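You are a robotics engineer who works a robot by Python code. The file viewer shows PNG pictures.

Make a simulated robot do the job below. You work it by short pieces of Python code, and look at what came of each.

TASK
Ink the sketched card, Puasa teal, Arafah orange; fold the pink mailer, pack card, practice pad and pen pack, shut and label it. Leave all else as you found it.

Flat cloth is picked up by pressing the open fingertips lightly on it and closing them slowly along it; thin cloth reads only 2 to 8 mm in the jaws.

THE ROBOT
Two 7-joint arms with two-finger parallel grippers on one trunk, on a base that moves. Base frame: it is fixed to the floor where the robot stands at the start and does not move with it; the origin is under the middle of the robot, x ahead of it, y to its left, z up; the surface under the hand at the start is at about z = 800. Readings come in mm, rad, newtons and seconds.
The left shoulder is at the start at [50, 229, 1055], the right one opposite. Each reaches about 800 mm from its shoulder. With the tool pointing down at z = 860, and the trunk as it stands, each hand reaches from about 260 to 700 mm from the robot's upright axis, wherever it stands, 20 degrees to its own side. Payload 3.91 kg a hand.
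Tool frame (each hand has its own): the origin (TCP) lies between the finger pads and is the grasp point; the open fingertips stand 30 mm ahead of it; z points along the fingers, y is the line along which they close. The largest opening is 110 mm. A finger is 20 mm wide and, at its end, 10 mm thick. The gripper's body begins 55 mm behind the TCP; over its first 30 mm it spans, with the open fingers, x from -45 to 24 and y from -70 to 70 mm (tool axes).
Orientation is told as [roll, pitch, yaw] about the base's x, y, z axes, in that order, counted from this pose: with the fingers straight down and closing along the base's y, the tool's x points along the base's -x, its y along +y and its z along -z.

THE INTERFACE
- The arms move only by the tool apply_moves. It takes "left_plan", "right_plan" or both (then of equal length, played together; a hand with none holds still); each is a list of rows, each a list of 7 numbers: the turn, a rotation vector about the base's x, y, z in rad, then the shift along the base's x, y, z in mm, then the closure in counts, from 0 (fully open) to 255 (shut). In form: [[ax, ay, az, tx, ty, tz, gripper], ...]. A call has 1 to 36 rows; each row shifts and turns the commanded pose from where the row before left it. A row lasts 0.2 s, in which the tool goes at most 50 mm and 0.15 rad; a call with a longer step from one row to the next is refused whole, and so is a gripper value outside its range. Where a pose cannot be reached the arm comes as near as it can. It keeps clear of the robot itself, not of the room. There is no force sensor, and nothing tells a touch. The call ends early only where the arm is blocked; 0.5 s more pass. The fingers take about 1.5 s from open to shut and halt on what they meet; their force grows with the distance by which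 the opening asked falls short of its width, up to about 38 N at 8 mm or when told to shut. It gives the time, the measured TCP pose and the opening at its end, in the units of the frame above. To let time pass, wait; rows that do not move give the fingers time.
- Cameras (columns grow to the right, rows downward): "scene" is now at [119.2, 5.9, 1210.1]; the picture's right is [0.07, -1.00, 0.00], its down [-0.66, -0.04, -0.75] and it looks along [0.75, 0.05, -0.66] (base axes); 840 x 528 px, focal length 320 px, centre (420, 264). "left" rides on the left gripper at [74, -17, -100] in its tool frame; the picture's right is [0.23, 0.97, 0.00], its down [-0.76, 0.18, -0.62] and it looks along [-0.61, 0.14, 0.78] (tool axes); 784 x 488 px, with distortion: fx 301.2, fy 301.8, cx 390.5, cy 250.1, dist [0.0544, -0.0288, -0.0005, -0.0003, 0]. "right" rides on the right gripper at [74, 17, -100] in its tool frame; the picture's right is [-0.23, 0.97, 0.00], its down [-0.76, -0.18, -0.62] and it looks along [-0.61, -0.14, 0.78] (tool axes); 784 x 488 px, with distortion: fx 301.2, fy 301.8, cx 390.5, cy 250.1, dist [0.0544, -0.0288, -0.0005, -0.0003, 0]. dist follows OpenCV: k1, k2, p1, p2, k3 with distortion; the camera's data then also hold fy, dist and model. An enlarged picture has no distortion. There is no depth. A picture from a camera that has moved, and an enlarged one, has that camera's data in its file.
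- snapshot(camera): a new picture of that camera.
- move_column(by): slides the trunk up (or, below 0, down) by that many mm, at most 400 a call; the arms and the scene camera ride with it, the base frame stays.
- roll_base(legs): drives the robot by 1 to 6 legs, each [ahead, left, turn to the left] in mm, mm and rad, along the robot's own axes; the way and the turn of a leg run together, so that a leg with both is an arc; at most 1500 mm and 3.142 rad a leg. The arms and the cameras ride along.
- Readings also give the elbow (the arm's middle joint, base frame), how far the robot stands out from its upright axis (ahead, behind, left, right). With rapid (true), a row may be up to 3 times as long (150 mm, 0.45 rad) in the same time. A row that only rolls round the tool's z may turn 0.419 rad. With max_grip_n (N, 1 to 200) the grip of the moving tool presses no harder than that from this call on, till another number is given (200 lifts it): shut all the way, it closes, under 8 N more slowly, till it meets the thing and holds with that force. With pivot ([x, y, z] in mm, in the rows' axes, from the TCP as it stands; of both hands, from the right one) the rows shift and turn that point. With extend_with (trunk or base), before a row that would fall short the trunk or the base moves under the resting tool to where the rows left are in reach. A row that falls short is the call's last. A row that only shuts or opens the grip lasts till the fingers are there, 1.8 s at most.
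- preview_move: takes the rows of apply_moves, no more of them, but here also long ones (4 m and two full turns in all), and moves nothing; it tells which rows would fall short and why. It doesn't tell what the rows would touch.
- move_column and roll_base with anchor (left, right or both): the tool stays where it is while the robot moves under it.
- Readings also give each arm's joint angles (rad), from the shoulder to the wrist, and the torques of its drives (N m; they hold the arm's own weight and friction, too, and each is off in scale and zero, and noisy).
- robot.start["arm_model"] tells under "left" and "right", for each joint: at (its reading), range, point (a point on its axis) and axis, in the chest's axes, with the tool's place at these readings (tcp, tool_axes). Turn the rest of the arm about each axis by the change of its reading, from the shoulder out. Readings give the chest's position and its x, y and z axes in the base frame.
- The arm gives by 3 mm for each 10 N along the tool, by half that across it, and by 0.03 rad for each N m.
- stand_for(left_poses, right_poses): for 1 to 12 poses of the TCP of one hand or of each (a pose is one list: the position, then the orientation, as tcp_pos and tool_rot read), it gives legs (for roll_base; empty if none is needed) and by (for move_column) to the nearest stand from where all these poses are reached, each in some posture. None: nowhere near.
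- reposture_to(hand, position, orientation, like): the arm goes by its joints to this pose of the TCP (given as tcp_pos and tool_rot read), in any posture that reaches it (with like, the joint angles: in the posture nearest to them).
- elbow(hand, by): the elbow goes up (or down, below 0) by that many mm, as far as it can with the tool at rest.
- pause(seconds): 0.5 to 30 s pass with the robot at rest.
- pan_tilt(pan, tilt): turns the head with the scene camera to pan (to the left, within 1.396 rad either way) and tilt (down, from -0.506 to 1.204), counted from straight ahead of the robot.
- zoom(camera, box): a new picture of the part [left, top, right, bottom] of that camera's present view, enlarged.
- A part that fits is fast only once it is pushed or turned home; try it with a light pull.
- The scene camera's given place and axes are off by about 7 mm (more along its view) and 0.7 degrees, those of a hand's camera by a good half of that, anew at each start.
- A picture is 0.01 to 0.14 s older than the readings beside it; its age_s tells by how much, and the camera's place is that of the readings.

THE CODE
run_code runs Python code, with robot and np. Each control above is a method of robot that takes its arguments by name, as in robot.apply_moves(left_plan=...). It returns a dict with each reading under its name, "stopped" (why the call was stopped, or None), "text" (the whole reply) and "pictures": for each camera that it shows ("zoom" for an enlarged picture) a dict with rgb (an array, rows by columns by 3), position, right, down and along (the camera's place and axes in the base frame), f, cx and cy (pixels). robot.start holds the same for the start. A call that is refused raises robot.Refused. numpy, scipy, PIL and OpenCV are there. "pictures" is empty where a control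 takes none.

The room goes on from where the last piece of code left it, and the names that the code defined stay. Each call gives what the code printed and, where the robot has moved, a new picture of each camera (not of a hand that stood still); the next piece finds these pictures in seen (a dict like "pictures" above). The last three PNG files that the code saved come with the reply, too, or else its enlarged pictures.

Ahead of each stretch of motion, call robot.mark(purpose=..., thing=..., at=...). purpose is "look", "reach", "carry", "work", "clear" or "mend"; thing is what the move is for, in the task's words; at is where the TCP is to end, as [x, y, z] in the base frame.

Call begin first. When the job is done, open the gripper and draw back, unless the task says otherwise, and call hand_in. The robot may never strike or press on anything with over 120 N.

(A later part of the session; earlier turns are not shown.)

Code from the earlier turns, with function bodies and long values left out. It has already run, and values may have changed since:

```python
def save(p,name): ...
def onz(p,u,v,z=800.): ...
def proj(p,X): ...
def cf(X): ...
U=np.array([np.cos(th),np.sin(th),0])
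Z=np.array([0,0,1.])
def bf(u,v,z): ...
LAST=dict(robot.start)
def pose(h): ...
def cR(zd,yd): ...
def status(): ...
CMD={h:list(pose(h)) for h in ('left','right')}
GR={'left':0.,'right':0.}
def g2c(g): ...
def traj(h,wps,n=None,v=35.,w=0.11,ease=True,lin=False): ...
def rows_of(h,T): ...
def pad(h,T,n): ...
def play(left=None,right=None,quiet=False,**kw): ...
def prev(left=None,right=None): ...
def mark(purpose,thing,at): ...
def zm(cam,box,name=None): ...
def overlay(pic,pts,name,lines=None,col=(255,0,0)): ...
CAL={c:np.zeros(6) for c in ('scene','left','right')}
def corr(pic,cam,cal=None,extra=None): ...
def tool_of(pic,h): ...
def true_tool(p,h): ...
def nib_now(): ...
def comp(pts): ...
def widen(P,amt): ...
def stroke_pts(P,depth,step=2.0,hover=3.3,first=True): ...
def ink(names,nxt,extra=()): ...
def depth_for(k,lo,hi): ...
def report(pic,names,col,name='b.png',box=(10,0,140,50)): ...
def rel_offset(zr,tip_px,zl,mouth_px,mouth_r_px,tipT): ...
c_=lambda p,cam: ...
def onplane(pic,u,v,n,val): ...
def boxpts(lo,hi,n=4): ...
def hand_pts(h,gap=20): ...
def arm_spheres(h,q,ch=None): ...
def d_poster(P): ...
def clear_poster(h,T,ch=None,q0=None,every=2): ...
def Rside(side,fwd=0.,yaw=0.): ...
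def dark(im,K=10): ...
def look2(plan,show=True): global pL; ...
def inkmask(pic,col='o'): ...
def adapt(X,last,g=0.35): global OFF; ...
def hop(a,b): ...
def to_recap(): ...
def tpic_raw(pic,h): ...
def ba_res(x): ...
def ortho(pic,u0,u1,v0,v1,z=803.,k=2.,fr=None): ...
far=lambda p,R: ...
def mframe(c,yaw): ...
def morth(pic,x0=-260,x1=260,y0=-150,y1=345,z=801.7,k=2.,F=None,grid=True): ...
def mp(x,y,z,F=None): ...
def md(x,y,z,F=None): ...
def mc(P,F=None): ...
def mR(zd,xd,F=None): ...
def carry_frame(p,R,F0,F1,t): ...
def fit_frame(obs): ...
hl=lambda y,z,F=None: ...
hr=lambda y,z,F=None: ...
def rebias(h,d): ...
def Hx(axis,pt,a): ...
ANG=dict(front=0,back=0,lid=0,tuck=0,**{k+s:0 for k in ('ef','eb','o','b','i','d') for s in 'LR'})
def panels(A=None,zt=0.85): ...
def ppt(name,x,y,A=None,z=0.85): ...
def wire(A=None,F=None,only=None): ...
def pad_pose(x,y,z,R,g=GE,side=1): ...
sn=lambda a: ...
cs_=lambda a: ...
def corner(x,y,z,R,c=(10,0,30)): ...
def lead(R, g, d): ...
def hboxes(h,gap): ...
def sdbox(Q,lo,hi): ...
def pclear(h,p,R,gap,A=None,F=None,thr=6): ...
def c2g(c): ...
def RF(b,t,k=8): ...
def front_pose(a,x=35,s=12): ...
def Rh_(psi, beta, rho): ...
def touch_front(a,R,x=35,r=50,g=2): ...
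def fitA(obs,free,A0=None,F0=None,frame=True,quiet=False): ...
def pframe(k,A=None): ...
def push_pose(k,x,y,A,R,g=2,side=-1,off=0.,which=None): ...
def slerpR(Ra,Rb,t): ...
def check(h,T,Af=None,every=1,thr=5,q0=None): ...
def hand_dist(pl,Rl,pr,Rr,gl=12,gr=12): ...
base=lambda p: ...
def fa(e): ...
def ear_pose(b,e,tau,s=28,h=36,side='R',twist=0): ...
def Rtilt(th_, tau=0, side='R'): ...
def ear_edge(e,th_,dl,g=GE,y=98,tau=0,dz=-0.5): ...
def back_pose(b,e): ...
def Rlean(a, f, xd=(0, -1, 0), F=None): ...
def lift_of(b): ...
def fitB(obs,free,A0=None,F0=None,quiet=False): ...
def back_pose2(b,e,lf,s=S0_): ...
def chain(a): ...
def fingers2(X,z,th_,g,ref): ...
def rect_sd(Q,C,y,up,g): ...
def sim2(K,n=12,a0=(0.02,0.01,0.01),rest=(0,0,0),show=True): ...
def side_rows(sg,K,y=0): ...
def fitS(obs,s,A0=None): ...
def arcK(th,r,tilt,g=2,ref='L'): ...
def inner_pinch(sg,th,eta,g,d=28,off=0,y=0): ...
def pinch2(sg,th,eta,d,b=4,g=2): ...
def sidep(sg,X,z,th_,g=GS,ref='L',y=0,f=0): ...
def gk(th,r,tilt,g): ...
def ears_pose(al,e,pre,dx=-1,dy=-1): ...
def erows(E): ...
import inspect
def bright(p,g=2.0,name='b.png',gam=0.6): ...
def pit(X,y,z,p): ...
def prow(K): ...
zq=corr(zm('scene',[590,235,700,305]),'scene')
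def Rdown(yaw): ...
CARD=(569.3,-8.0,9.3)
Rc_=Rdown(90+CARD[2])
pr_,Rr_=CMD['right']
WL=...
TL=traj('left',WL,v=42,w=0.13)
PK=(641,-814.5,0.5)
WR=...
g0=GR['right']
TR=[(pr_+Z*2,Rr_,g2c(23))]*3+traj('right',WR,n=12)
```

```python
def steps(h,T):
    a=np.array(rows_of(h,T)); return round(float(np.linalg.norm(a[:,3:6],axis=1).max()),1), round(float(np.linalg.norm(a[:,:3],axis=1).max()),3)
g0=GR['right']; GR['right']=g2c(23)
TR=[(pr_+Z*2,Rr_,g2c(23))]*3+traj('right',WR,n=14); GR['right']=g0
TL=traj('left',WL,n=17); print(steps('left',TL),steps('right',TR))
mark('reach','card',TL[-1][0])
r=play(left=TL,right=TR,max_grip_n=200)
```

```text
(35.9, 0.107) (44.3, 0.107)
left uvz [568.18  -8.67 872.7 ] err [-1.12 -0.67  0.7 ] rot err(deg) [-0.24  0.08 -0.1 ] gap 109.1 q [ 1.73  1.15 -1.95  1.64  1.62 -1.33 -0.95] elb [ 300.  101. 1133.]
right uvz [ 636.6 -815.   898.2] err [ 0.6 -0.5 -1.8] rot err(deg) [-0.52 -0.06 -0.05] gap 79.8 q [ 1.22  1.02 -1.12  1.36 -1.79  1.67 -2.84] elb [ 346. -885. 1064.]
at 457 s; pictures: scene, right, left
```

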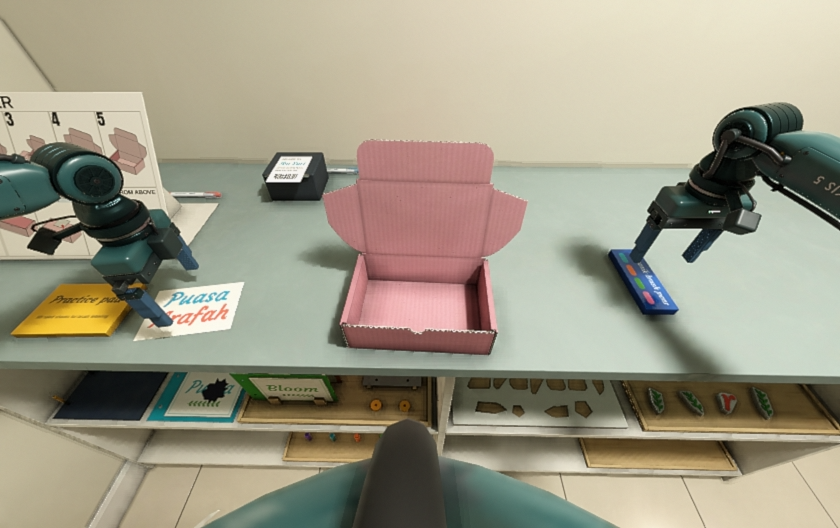

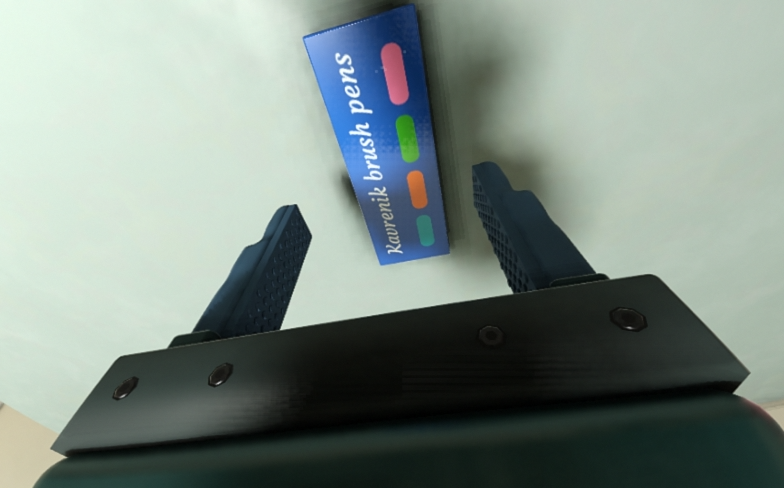

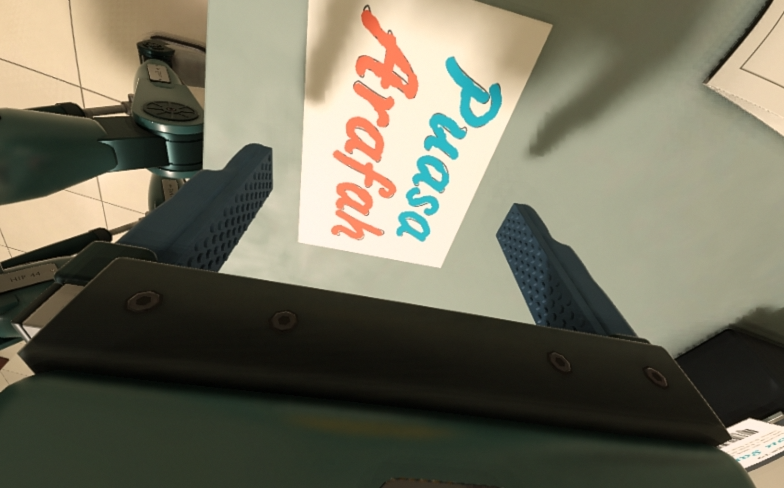

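```python
l=corr(seen['left'],'left'); rr=corr(seen['right'],'right')
C_=np.array([cf(onz(l,*c,800.4)) for c in [(552,25),(442,268),(298.5,242.5),(307.5,0)]]); print(C_.round(1), np.linalg.norm(C_[0]-C_[1]),np.linalg.norm(C_[1]-C_[2]))
print('yaw',np.degrees(np.arctan2(C_[1,0]-C_[0,0],-(C_[1,1]-C_[0,1]))),np.degrees(np.arctan2(C_[2,0]-C_[3,0],-(C_[2,1]-C_[3,1]))),'centre',(C_[0]+C_[2])/2)
p,R=pose('left'); g=LAST['left_finger_gap']
overlay(l,[p+R@np.array([sx*10,sy*g/2,30]) for sx in (1,-1) for sy in (1,-1)],'l.png')
print(np.array([cf(onz(rr,*c,815)) for c in [(303.5,36),(414,4),(449,254),(381,265)]]).round(1))
zf=corr(zm('scene',[310,125,540,370]),'scene'); save(zf,'z3.png')
z1=zm('left',[420,240,470,280],'z1.png')
```

```text
[[608.4  75.  800.4]
 [634.2 -70.3 800.4]
 [530.  -88.  800.4]
 [507.6  42.3 800.4]] 147.60929885122545 105.64231790336991
yaw 10.061888362558943 9.76580545546785 centre [569.19  -6.51 800.4 ]
[[ 569.3 -841.9  815. ]
 [ 569.3 -788.2  815. ]
 [ 719.1 -787.2  815. ]
 [ 718.9 -840.7  815. ]]
at 457 s; pictures: l.png, z3.png, z1.png
```

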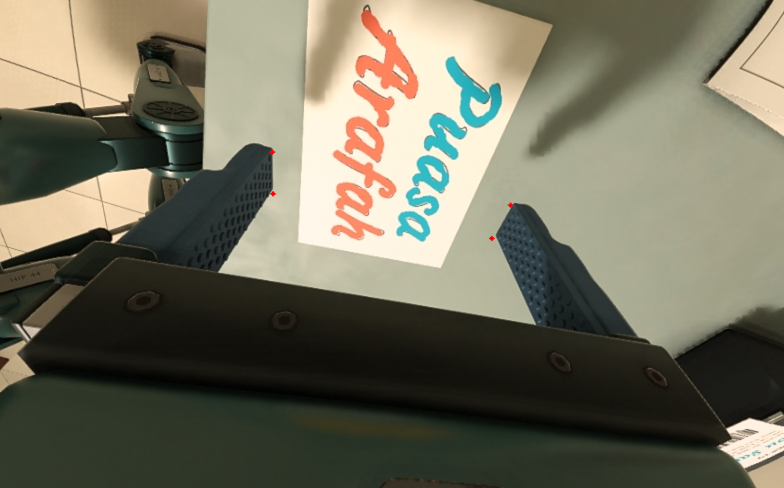

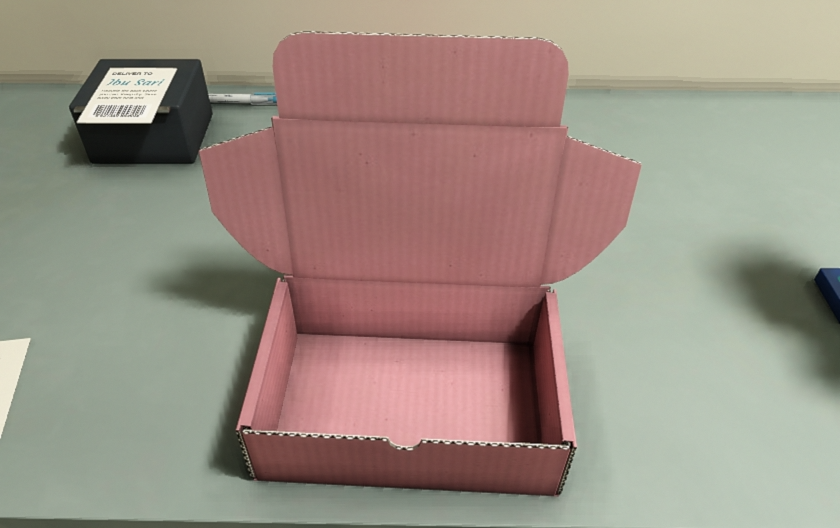

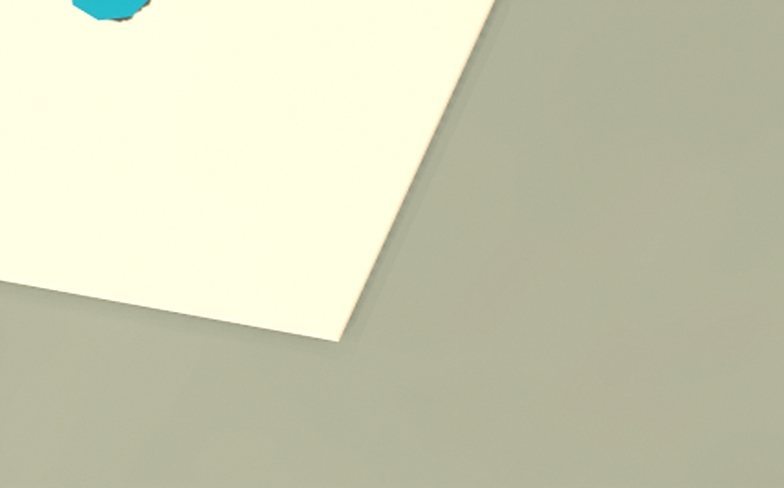

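```python
CARD=(568.6,-6.6,9.9); Rc_=Rdown(90+CARD[2])
T=traj('left',[(bf(CARD[0],CARD[1],832.5),Rc_,110)],n=4)
mark('reach','card',bf(CARD[0],CARD[1],829))
r=play(left=T)
l=corr(robot.snapshot(camera='left')['pictures']['left'],'left')
z1=zm('left',[235,120,315,210]); z2=zm('left',[475,180,555,260])
bright(z1,1.3,'z1.png',0.7); bright(z2,1.3,'z2.png',0.7); status()
```

```text
left uvz [569.15  -6.47 833.1 ] err [0.55 0.13 0.6 ] rot err(deg) [-0.19  0.08 -0.12] gap 109.1 q [ 1.67  1.12 -2.    1.61  1.61 -1.23 -0.95] elb [ 307.   98. 1123.]
t 458.6 stop None stand [ 117.64 -401.8 ] 1.4 chest z 1116.2
left uvz [569.15  -6.47 833.1 ] z [-0. -0. -1.] y [ 0.99  0.17 -0.  ] gap 109.1 q [ 1.67  1.12 -2.    1.61  1.61 -1.23 -0.95] elb [ 307.4    98.34 1122.6 ]
right uvz [ 636.59 -815.1   898.2 ] z [ 0.   -0.01 -1.  ] y [-0.01  1.   -0.01] gap 79.8 q [ 1.22  1.02 -1.12  1.36 -1.79  1.67 -2.84] elb [ 345.88 -885.4  1063.5 ]
at 459 s; pictures: scene, left, z1.png, z2.png
```

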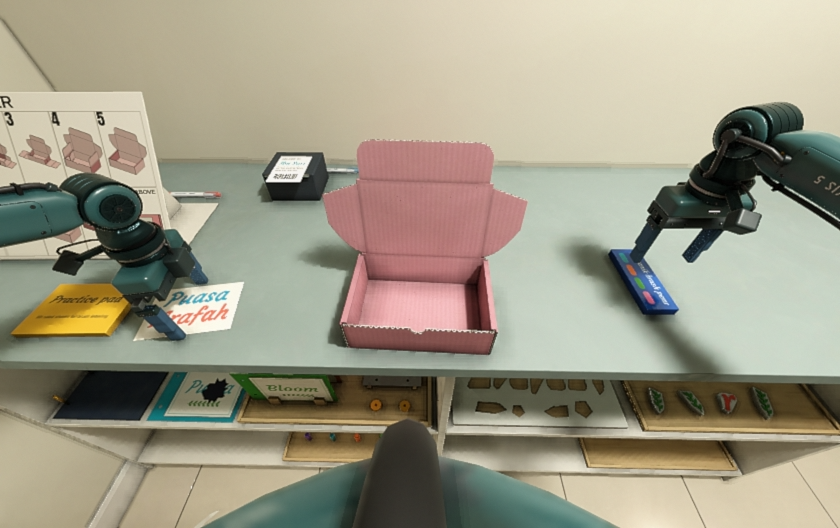

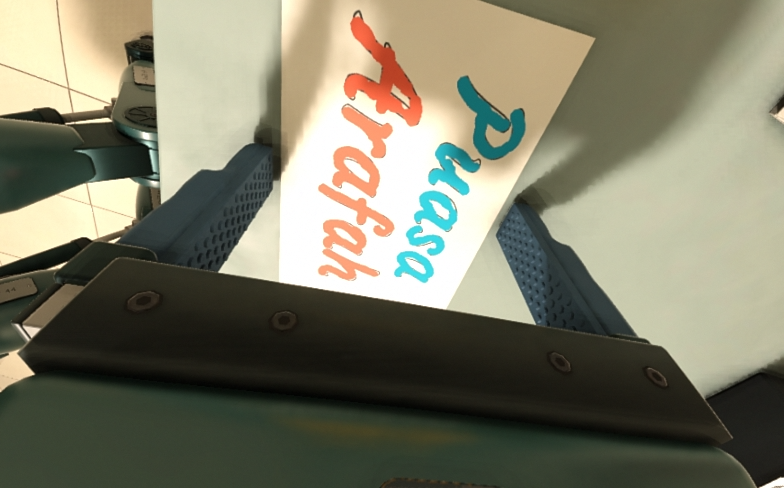

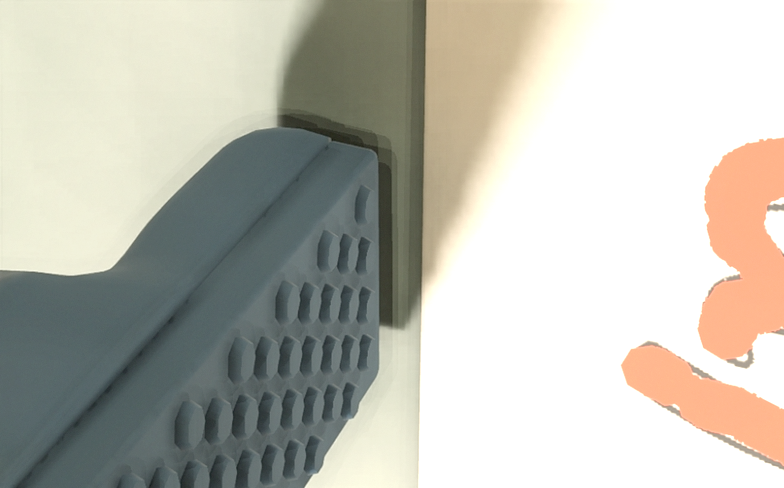

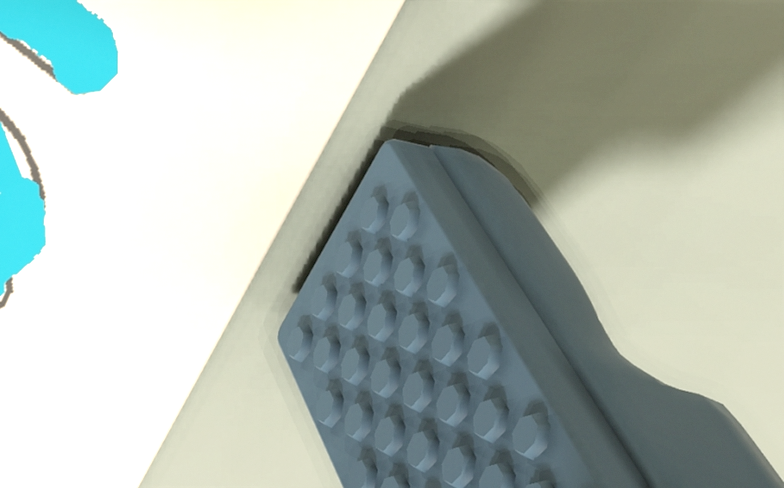

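```python
pc=bf(CARD[0],CARD[1],800)
T=[(pc+Z*30,Rc_,g2c(110)),(pc+Z*27.7,Rc_,g2c(110)),(pc+Z*27.7,Rc_,g2c(110))]+[(pc+Z*27.7,Rc_,g2c(100))]*4
r=play(left=T,max_grip_n=7)
z1=zm('left',[235,120,315,210]); z2=zm('left',[475,180,555,260])
bright(z1,1.3,'z1.png',0.7); bright(z2,1.3,'z2.png',0.7)
```

```text
left uvz [568.41  -7.59 829.9 ] err [-0.19 -0.99  2.2 ] rot err(deg) [-0.06 -0.01 -0.12] gap 104.8 q [ 1.67  1.12 -2.    1.6   1.6  -1.22 -0.95] elb [ 307.   96. 1120.]
at 460 s; pictures: scene, left, z1.png, z2.png
```

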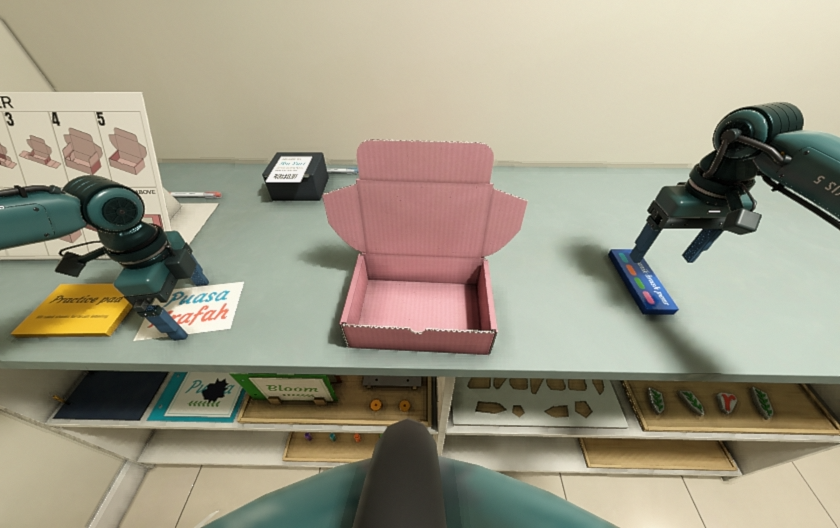

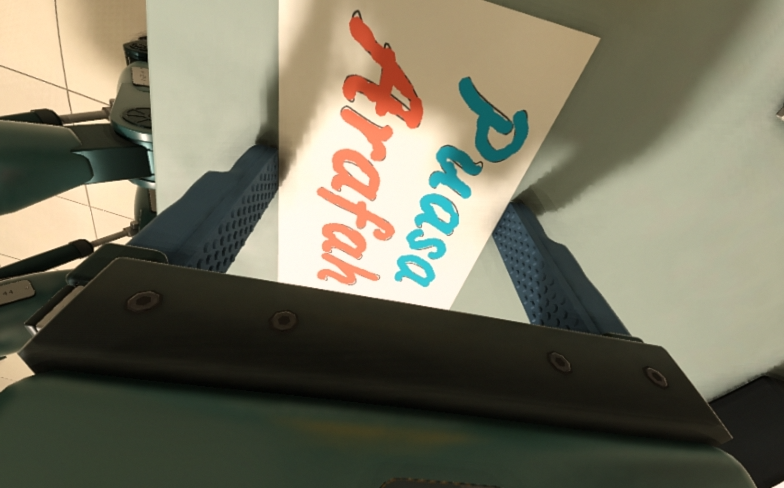

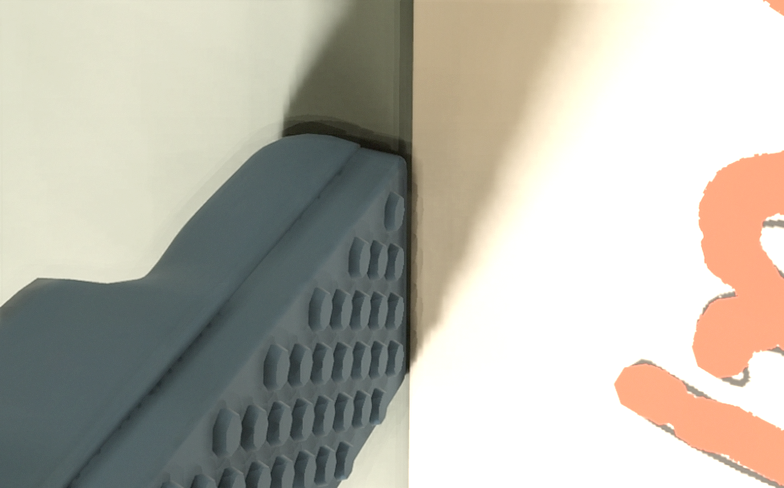

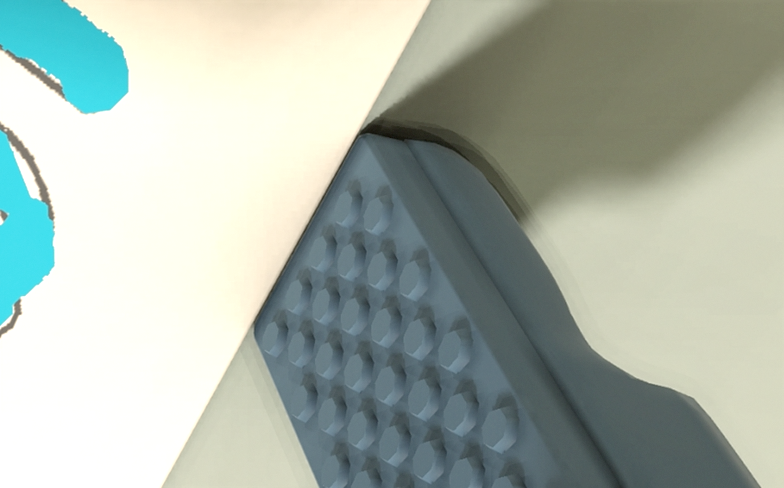

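```python
obs=[(zf,(253,479),'floor',(-112.3,-73.2,0.5)),(zf,(559,495),'floor',(112.3,-73.2,0.5)),(zf,(238,429),'oL',(-176.8,-73.2,0.85)),(zf,(575,447),'oR',(176.8,-73.2,0.85)),
     (zf,(279,278),'oL',(-176.8,73.2,0.85)),(zf,(554,291),'oR',(176.8,73.2,0.85)),(zf,(273,118),'lid',(-100.2,276.8,1.7)),(zf,(568,127),'lid',(100.2,276.8,1.7)),(zf,(200,150),'dL',(-156.2,251,1.7)),(zf,(641,164),'dR',(156.2,251,1.7)),(zf,(244,432),'front',(-108,-136.8,0.85)),(zf,(568,446),'front',(108,-136.8,0.85))]
F1,A1=fitA(obs,['front','lid'],A0={'back':88})
mark('carry','card',pc+Z*55)
T=[(pc+Z*z_,Rc_,g2c(100)) for z_ in (30,33,40,50,56)]
r=play(left=T,max_grip_n=7)
z1=zm('scene',[110,260,260,355],'z1.png')
```

```text
centre [ 566.2 -404.3] yaw -2.49 {'front': np.float64(88.8), 'lid': np.float64(-3.7)} res [-0.9  1.1  1.3  1.2 -0.1  0.5 -0.3 -0.8  0.2 -0.7  0.4 -2.4 -0.8 -0.7 -0.4 -0.1 -1.6 -1.2  2.1  0.  -1.2 -1.4  1.6  0.8]
left uvz [568.35  -6.38 856.6 ] err [-0.25  0.22  0.6 ] rot err(deg) [-0.06 -0.01 -0.12] gap 104.8 q [ 1.71  1.14 -1.98  1.63  1.61 -1.29 -0.95] elb [ 300.  101. 1129.]
at 462 s; pictures: scene, left, z1.png
```

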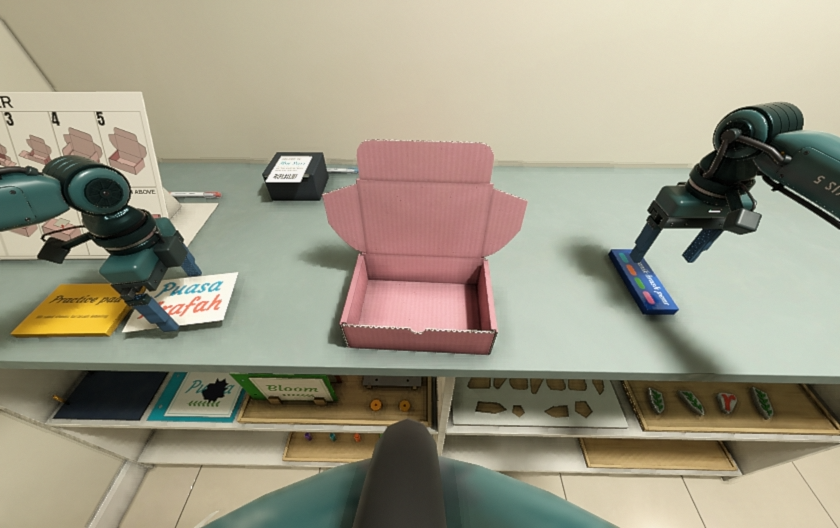

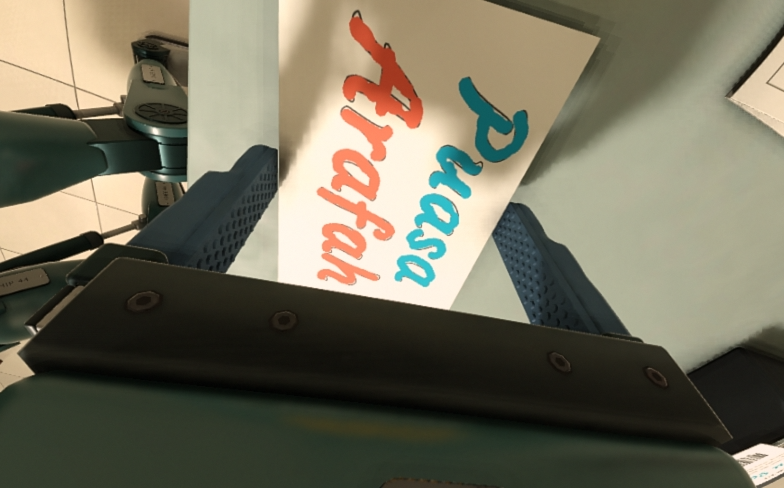

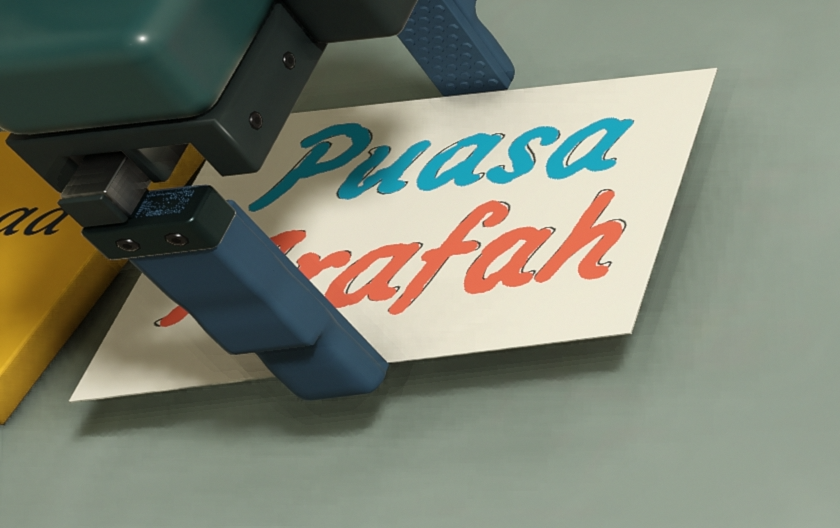

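```python
MF=F1; ANG.update({k:float(v) for k,v in A1.items()})
RB=mR((0,0,-1),(-1,0,0))
T=traj('left',[(bf(562,-70,905),slerpR(Rc_,RB,0.3),None),(mp(-170,-9,122),slerpR(Rc_,RB,0.8),None),(mp(-40,-4,120),RB,None),(mp(-3,-1,108),RB,None)],v=32)
T=[(p,R,g2c(100)) for p,R,g in T]
print(len(T),steps('left',T)); q=check('left',[(p,R,g2c(105)) for p,R,g in T],thr=12,every=2)
mark('carry','card',mp(0,0,33))
r=play(left=T,max_grip_n=7)
l=corr(robot.snapshot(camera='left')['pictures']['left'],'left'); overlay(l,[],'l.png',wire(ANG,MF,['front','back','floor','bL']))
```

```text
14 (33.6, 0.026)
0 [-386.  -16.   68.] [ 1.73  1.13 -1.97  1.67  1.62 -1.32 -0.92] e 0.0 elb z 1133 {} hands 688
2 [-334.  -19.  105.] [ 1.8   1.08 -1.93  1.78  1.64 -1.39 -0.81] e 0.0 elb z 1146 {} hands 638
4 [-274.  -17.  115.] [ 1.81  0.96 -1.91  1.84  1.66 -1.4  -0.69] e 0.0 elb z 1155 {} hands 579
6 [-209.  -12.  121.] [ 1.8   0.8  -1.88  1.83  1.69 -1.39 -0.57] e 0.0 elb z 1162 {} hands 513
8 [-144.   -8.  122.] [ 1.78  0.62 -1.85  1.79  1.71 -1.38 -0.47] e 0.0 elb z 1166 {} hands 447
10 [-80.  -6. 121.] [ 1.76  0.44 -1.83  1.72  1.72 -1.37 -0.38] e 0.0 elb z 1167 {} hands 383
12 [-18.  -2. 114.] [ 1.74  0.25 -1.81  1.59  1.73 -1.37 -0.33] e 0.0 elb z 1161 {} hands 321
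13 [ -3.  -1. 108.] [ 1.72  0.2  -1.82  1.55  1.72 -1.36 -0.32] e 0.0 elb z 1157 {'f+b:lid': 10.9} hands 306
left uvz [ 566.04 -402.42  910.3 ] err [ 0.73 -1.19  2.3 ] rot err(deg) [-0.05  0.23  0.07] gap 104.8 q [ 1.74  0.2  -1.83  1.55  1.74 -1.35 -0.33] elb [ 467. -125. 1162.]
at 465 s; pictures: scene, left, l.png
```

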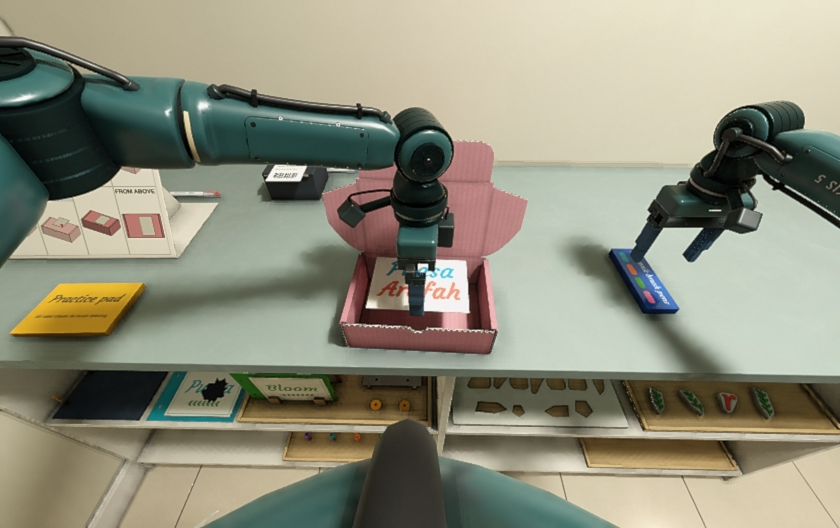

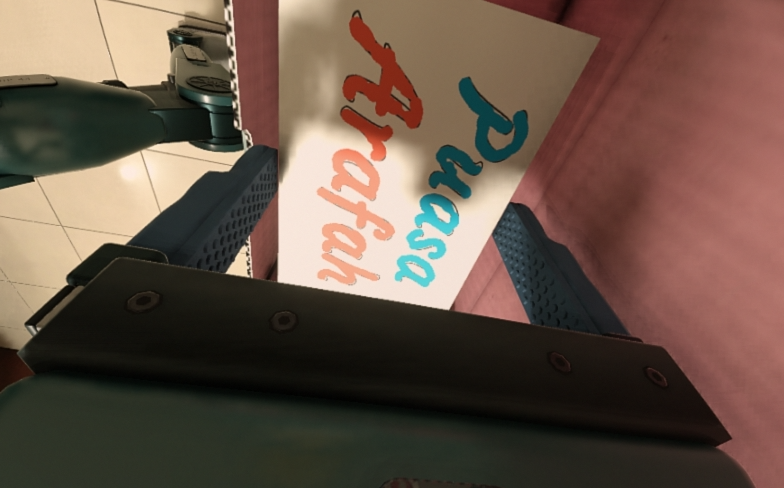

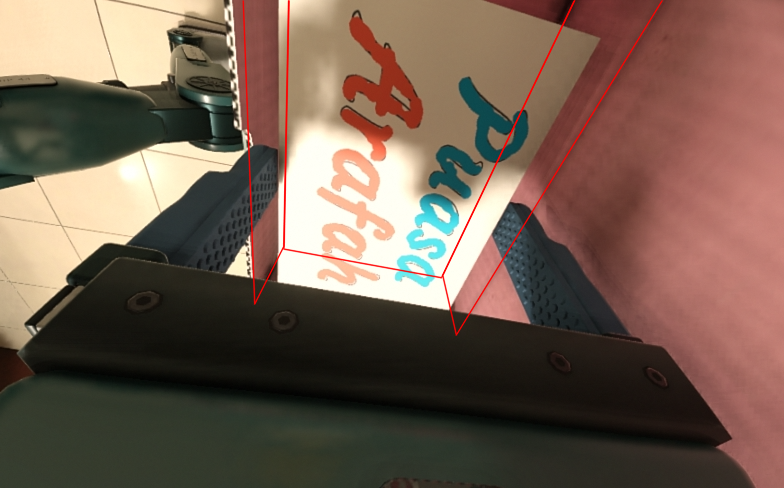

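```python
z2=corr(zm('left',[480,0,720,200]),'left'); bright(z2,2.0,'z2.png',0.8)
print([mc(onz(l,*c,866)).round(1) for c in [(229,10),(234,80),(238,125),(249,270)]])
for y in (66,70,74,78): print(y,proj(z2,[mp(x,y,66) for x in (-60,-20)]).round())
```

```text
[array([-53.8, -74.5,  66. ]), array([-31.2, -74.8,  66. ]), array([-13.4, -74.7,  66. ]), array([ 75.9, -75.1,  66. ])]
66 [[353. 234.]
 [232. 442.]]
70 [[374. 240.]
 [249. 446.]]
74 [[394. 245.]
 [267. 450.]]
78 [[414. 251.]
 [284. 454.]]
at 465 s; pictures: z2.png
```

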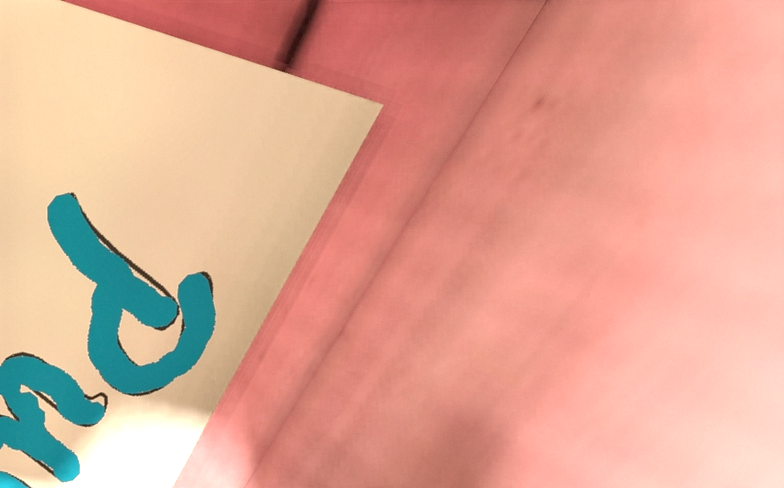

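```python
T=[(p,R,g2c(100)) for p,R,g in traj('left',[(mp(-1,-0.5,80),RB,None),(mp(0,-0.5,32),RB,None)],n=6)]
r=play(left=T,max_grip_n=7)
z1=zm('left',[200,0,620,260]); bright(z1,1.3,'z1.png',0.8)
```

```text
left uvz [ 565.58 -403.78  833.7 ] err [-0.1   0.48  1.7 ] rot err(deg) [-0.11  0.06 -0.05] gap 104.8 q [ 1.61  0.17 -1.92  1.5   1.64 -1.24 -0.32] elb [ 469. -136. 1119.]
at 467 s; pictures: scene, left, z1.png
```

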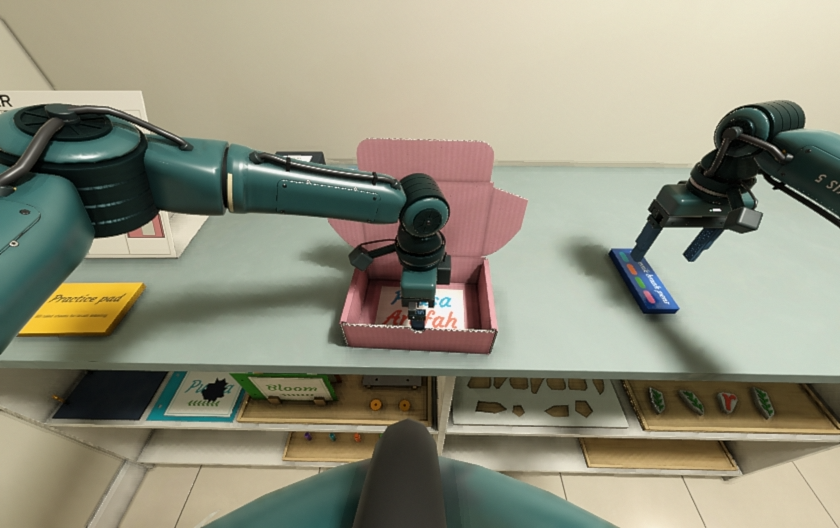

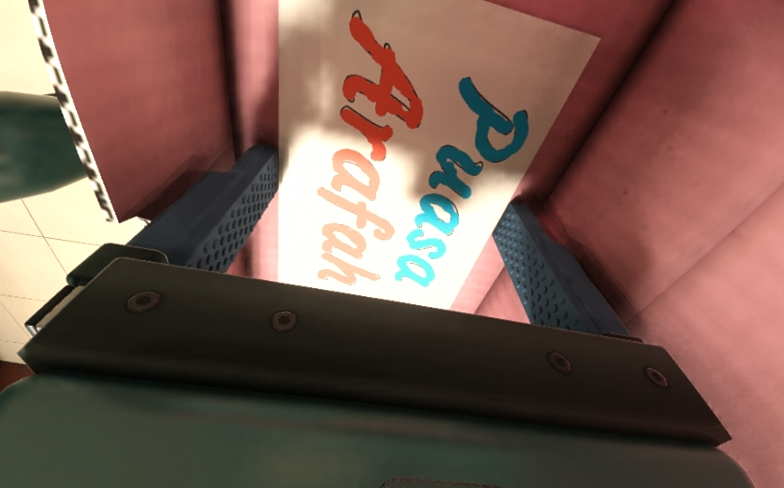

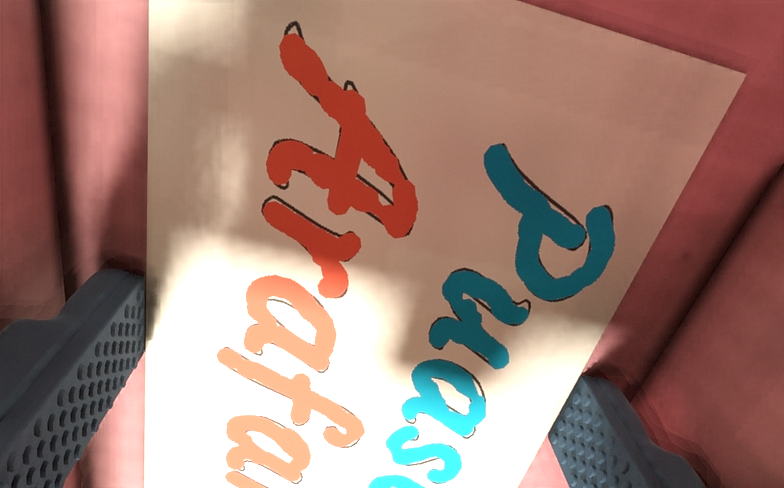

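```python
PAD=(563.0,175.0,1.8); Rp_=Rdown(90+PAD[2])
mark('clear','card',mp(0,-1,110))
p_=CMD['left'][0]
r=play(left=[(p_,RB,g2c(109))],quiet=True,max_grip_n=12); print(LAST['left_finger_gap'])
T=traj('left',[(mp(0,-0.5,75),RB,109),(mp(-10,-3,112),RB,110),(mp(-150,-10,128),RB,110),(bf(560,60,910),Rp_,110),(bf(PAD[0],PAD[1],872),Rp_,110)],v=42)
print(len(T),steps('left',T)); q=check('left',T,thr=6,every=2); print(prev(left=T+[(bf(PAD[0],PAD[1],831),Rp_,0)])['text'][:100])
mark('reach','practice pad',T[-1][0])
r=play(left=T)
```

```text
108.6
17 (48.5, 0.01)
0 [ 0. -1. 53.] [ 1.64  0.17 -1.89  1.51  1.66 -1.27 -0.32] e 0.0 elb z 1131 {'f-b:front': 2.2, 'f+b:back': 3.9, 'f+b:lid': 4.4} hands 303
2 [-22.  -4. 117.] [ 1.76  0.26 -1.83  1.61  1.75 -1.36 -0.34] e 0.0 elb z 1166 {} hands 324
4 [-108.   -8.  127.] [ 1.8   0.52 -1.85  1.76  1.74 -1.38 -0.44] e 0.0 elb z 1172 {} hands 411
6 [-195.  -12.  128.] [ 1.82  0.76 -1.88  1.83  1.71 -1.39 -0.6 ] e 0.0 elb z 1168 {} hands 498
8 [-278.  -17.  125.] [ 1.84  0.97 -1.91  1.83  1.69 -1.42 -0.78] e 0.0 elb z 1159 {} hands 581
10 [-360.  -22.  120.] [ 1.84  1.13 -1.94  1.76  1.66 -1.44 -0.99] e 0.0 elb z 1148 {} hands 664
12 [-441.  -26.  112.] [ 1.84  1.23 -1.95  1.61  1.65 -1.44 -1.22] e 0.0 elb z 1139 {} hands 746
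14 [-521.  -28.   96.] [ 1.79  1.26 -1.96  1.38  1.67 -1.41 -1.47] e 0.0 elb z 1132 {} hands 825
16 [-579.  -28.   72.] [ 1.71  1.23 -1.97  1.13  1.73 -1.35 -1.68] e 0.0 elb z 1124 {} hands 883
every row is in reach
every row is in reach
left uvz [562.17 175.49 871.2 ] err [-0.83  0.49 -0.8 ] rot err(deg) [-0.29  0.05 -0.27] gap 108.6 q [ 1.71  1.23 -1.97  1.13  1.73 -1.35 -1.69] elb [ 275.  112. 1123.]
at 471 s; pictures: scene, left
```

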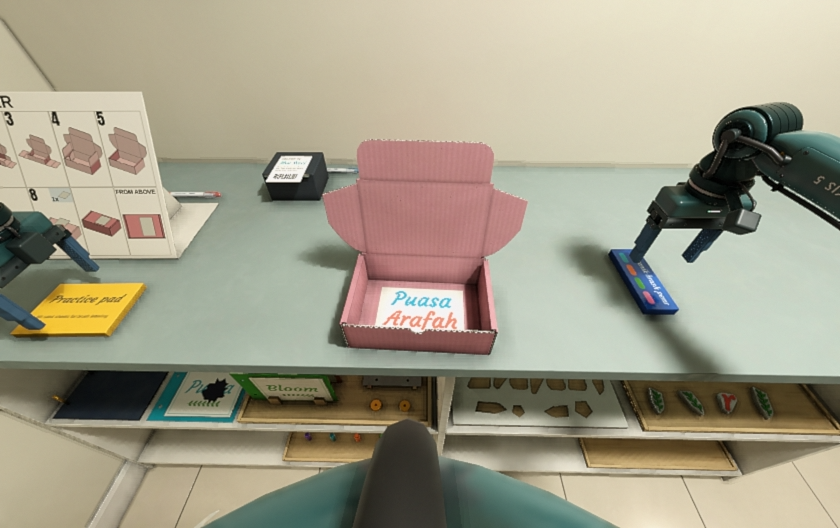

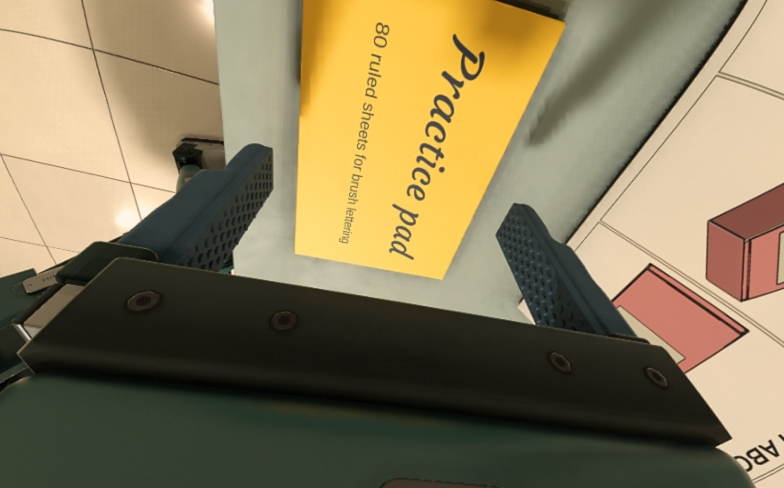

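```python
l=corr(seen['left'],'left')
for h in (809,810,811,812):
    C_=np.array([cf(onz(l,*c,h)) for c in [(565,22.5),(442,279.5),(295,254),(303,0)]]); print(h,C_[:,:2].round(1).tolist(), round(np.linalg.norm(C_[0]-C_[1]),1),round(np.linalg.norm(C_[1]-C_[2]),1),'yaw',np.degrees(np.arctan2(C_[1,0]-C_[0,0],-(C_[1,1]-C_[0,1]))).round(1),np.degrees(np.arctan2(C_[2,0]-C_[3,0],-(C_[2,1]-C_[3,1]))).round(1),'centre',((C_[0]+C_[2])/2).round(1))
zk=corr(zm('left',[280,200,470,300]),'left'); save(zk,'z1.png'); zk2=corr(zm('left',[520,0,600,50]),'left'); save(zk2,'z2.png')
```

```text
809 [[614.0, 252.3], [619.2, 100.1], [513.8, 96.8], [509.1, 231.8]] 152.2 105.5 yaw 2.0 2.0 centre [563.9 174.5 809. ]
810 [[613.6, 252.2], [618.7, 101.0], [514.0, 97.7], [509.3, 231.8]] 151.3 104.8 yaw 2.0 2.0 centre [563.8 174.9 810. ]
811 [[613.1, 252.1], [618.3, 101.9], [514.1, 98.6], [509.5, 231.9]] 150.3 104.2 yaw 2.0 2.0 centre [563.6 175.4 811. ]
812 [[612.7, 252.1], [617.8, 102.8], [514.3, 99.5], [509.7, 232.0]] 149.3 103.5 yaw 2.0 2.0 centre [563.5 175.8 812. ]
at 471 s; pictures: z1.png, z2.png
```

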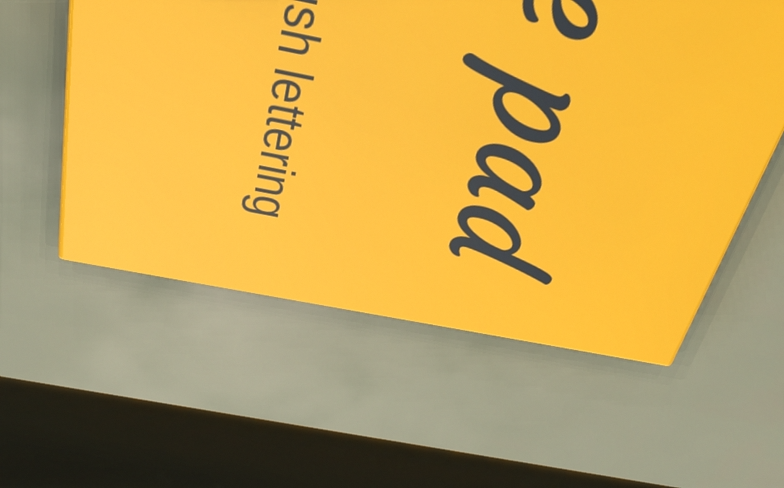

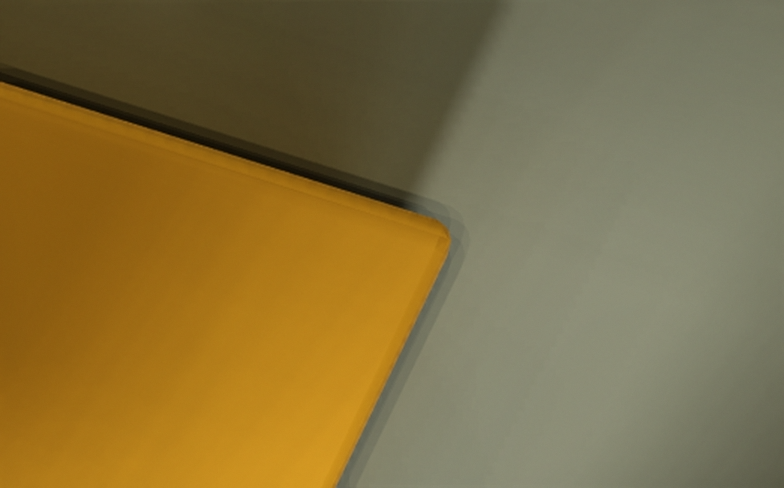

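```python
PAD=(562.9,175.0,2.1); Rp_=Rdown(90+PAD[2]); pc=bf(PAD[0],PAD[1],800)
mark('reach','practice pad',pc+Z*32)
r=play(left=traj('left',[(pc+Z*43,Rp_,110)],n=3),max_grip_n=30)
e=cf(pose('left')[0]-pc)[0]
if abs(e)<1.2:
    r=play(left=[(pc+Z*38-U*e*0.5,Rp_,0.),(pc+Z*32-U*e*0.5,Rp_,0.)])
z1=zm('left',[235,120,315,210]); z2=zm('left',[475,180,555,260])
bright(z1,1.3,'z1.png',0.7); bright(z2,1.3,'z2.png',0.7)
```

```text
left uvz [562.8  174.01 842.7 ] err [-0.1  -0.99 -0.3 ] rot err(deg) [-0.11 -0.   -0.06] gap 108.6 q [ 1.63  1.21 -1.96  1.11  1.75 -1.28 -1.69] elb [ 282.  112. 1115.]
left uvz [564.28 175.45 832.6 ] err [1.32 0.45 0.6 ] rot err(deg) [-0.11 -0.   -0.06] gap 108.6 q [ 1.6   1.2  -1.96  1.09  1.76 -1.25 -1.7 ] elb [ 284.  106. 1109.]
at 473 s; pictures: scene, left, z1.png, z2.png
```

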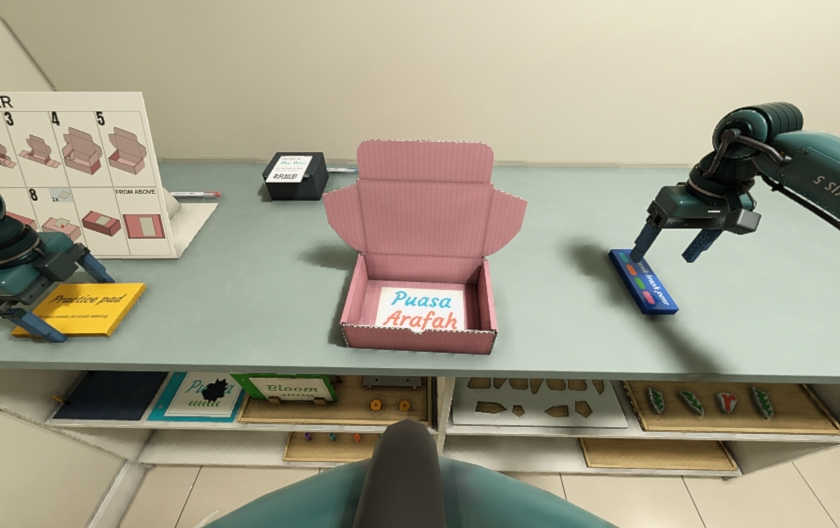

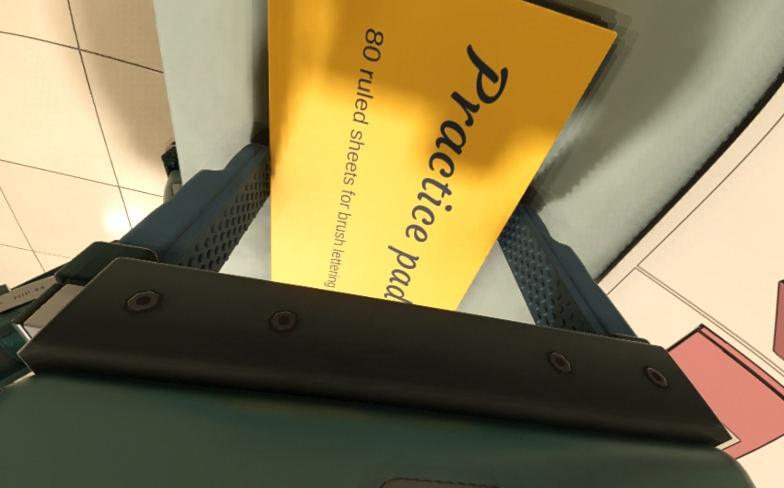

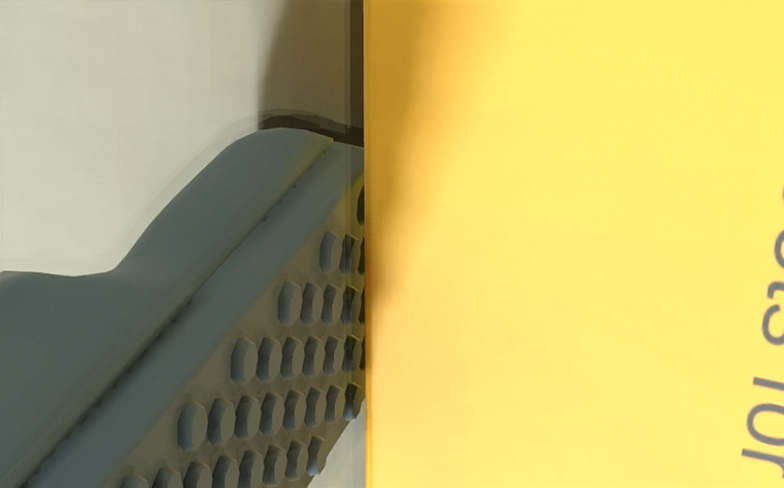

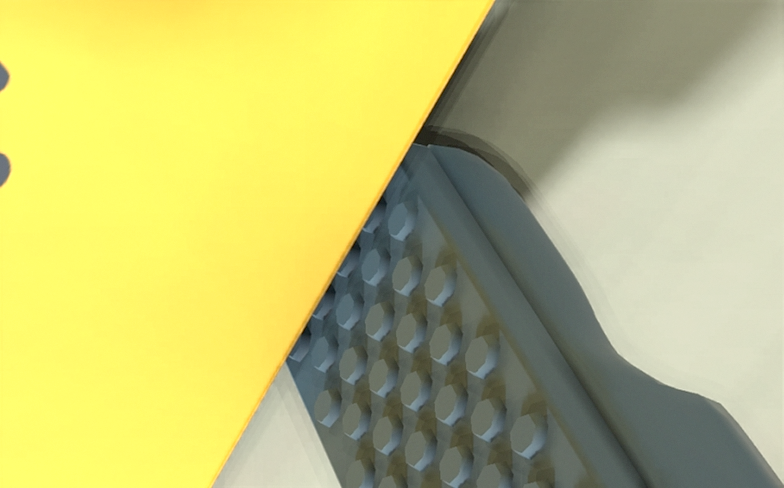

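```python
PK=(644.0,-814.5,0.4); pk=bf(PK[0],PK[1],800); Rk=Rdown(180+PK[2])
mark('carry','practice pad',mp(0,0,35))
p_=CMD['left'][0]
TR=traj('right',[(pk+Z*60,Rk,78),(pk+Z*34,Rk,74)],n=4)
r=play(left=[(p_,Rp_,g2c(95))]*4,right=TR,max_grip_n=20)
if LAST['left_finger_gap']>102:
    T=traj('left',[(pc+Z*60,Rp_,None),(bf(562,90,908),Rp_,None),(mp(-190,-9,124),RB,None),(mp(-40,-4,122),RB,None),(mp(-3,-0.5,110),RB,None)],v=36)
    print(len(T),steps('left',T))
    r=play(left=T,right=[(pk+Z*34,Rk,g2c(42))],max_grip_n=20)
```

```text
left uvz [564.18 175.46 832.8 ] err [1.22 0.46 0.8 ] rot err(deg) [-0.11 -0.   -0.06] gap 104.5 q [ 1.6   1.2  -1.96  1.09  1.76 -1.25 -1.7 ] elb [ 284.  106. 1109.]
right uvz [ 645.52 -812.82  834.  ] err [ 1.52  1.68 -0.  ] rot err(deg) [-0.4   0.11  0.11] gap 73.8 q [ 1.12  0.96 -1.16  1.26 -1.83  1.54 -2.88] elb [ 354. -874. 1039.]
19 (40.1, 0.009)
left uvz [ 567.41 -402.78  909.4 ] err [ 1.6  -1.53 -0.6 ] rot err(deg) [ 0.06 -0.   -0.22] gap 104.5 q [ 1.74  0.2  -1.84  1.55  1.75 -1.35 -0.34] elb [ 465. -124. 1165.]
right uvz [ 645.12 -812.78  834.2 ] err [1.12 1.72 0.2 ] rot err(deg) [-0.4  -0.17 -0.07] gap 53.7 q [ 1.12  0.97 -1.16  1.27 -1.83  1.53 -2.87] elb [ 353. -876. 1041.]
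at 479 s; pictures: scene, right, left
```

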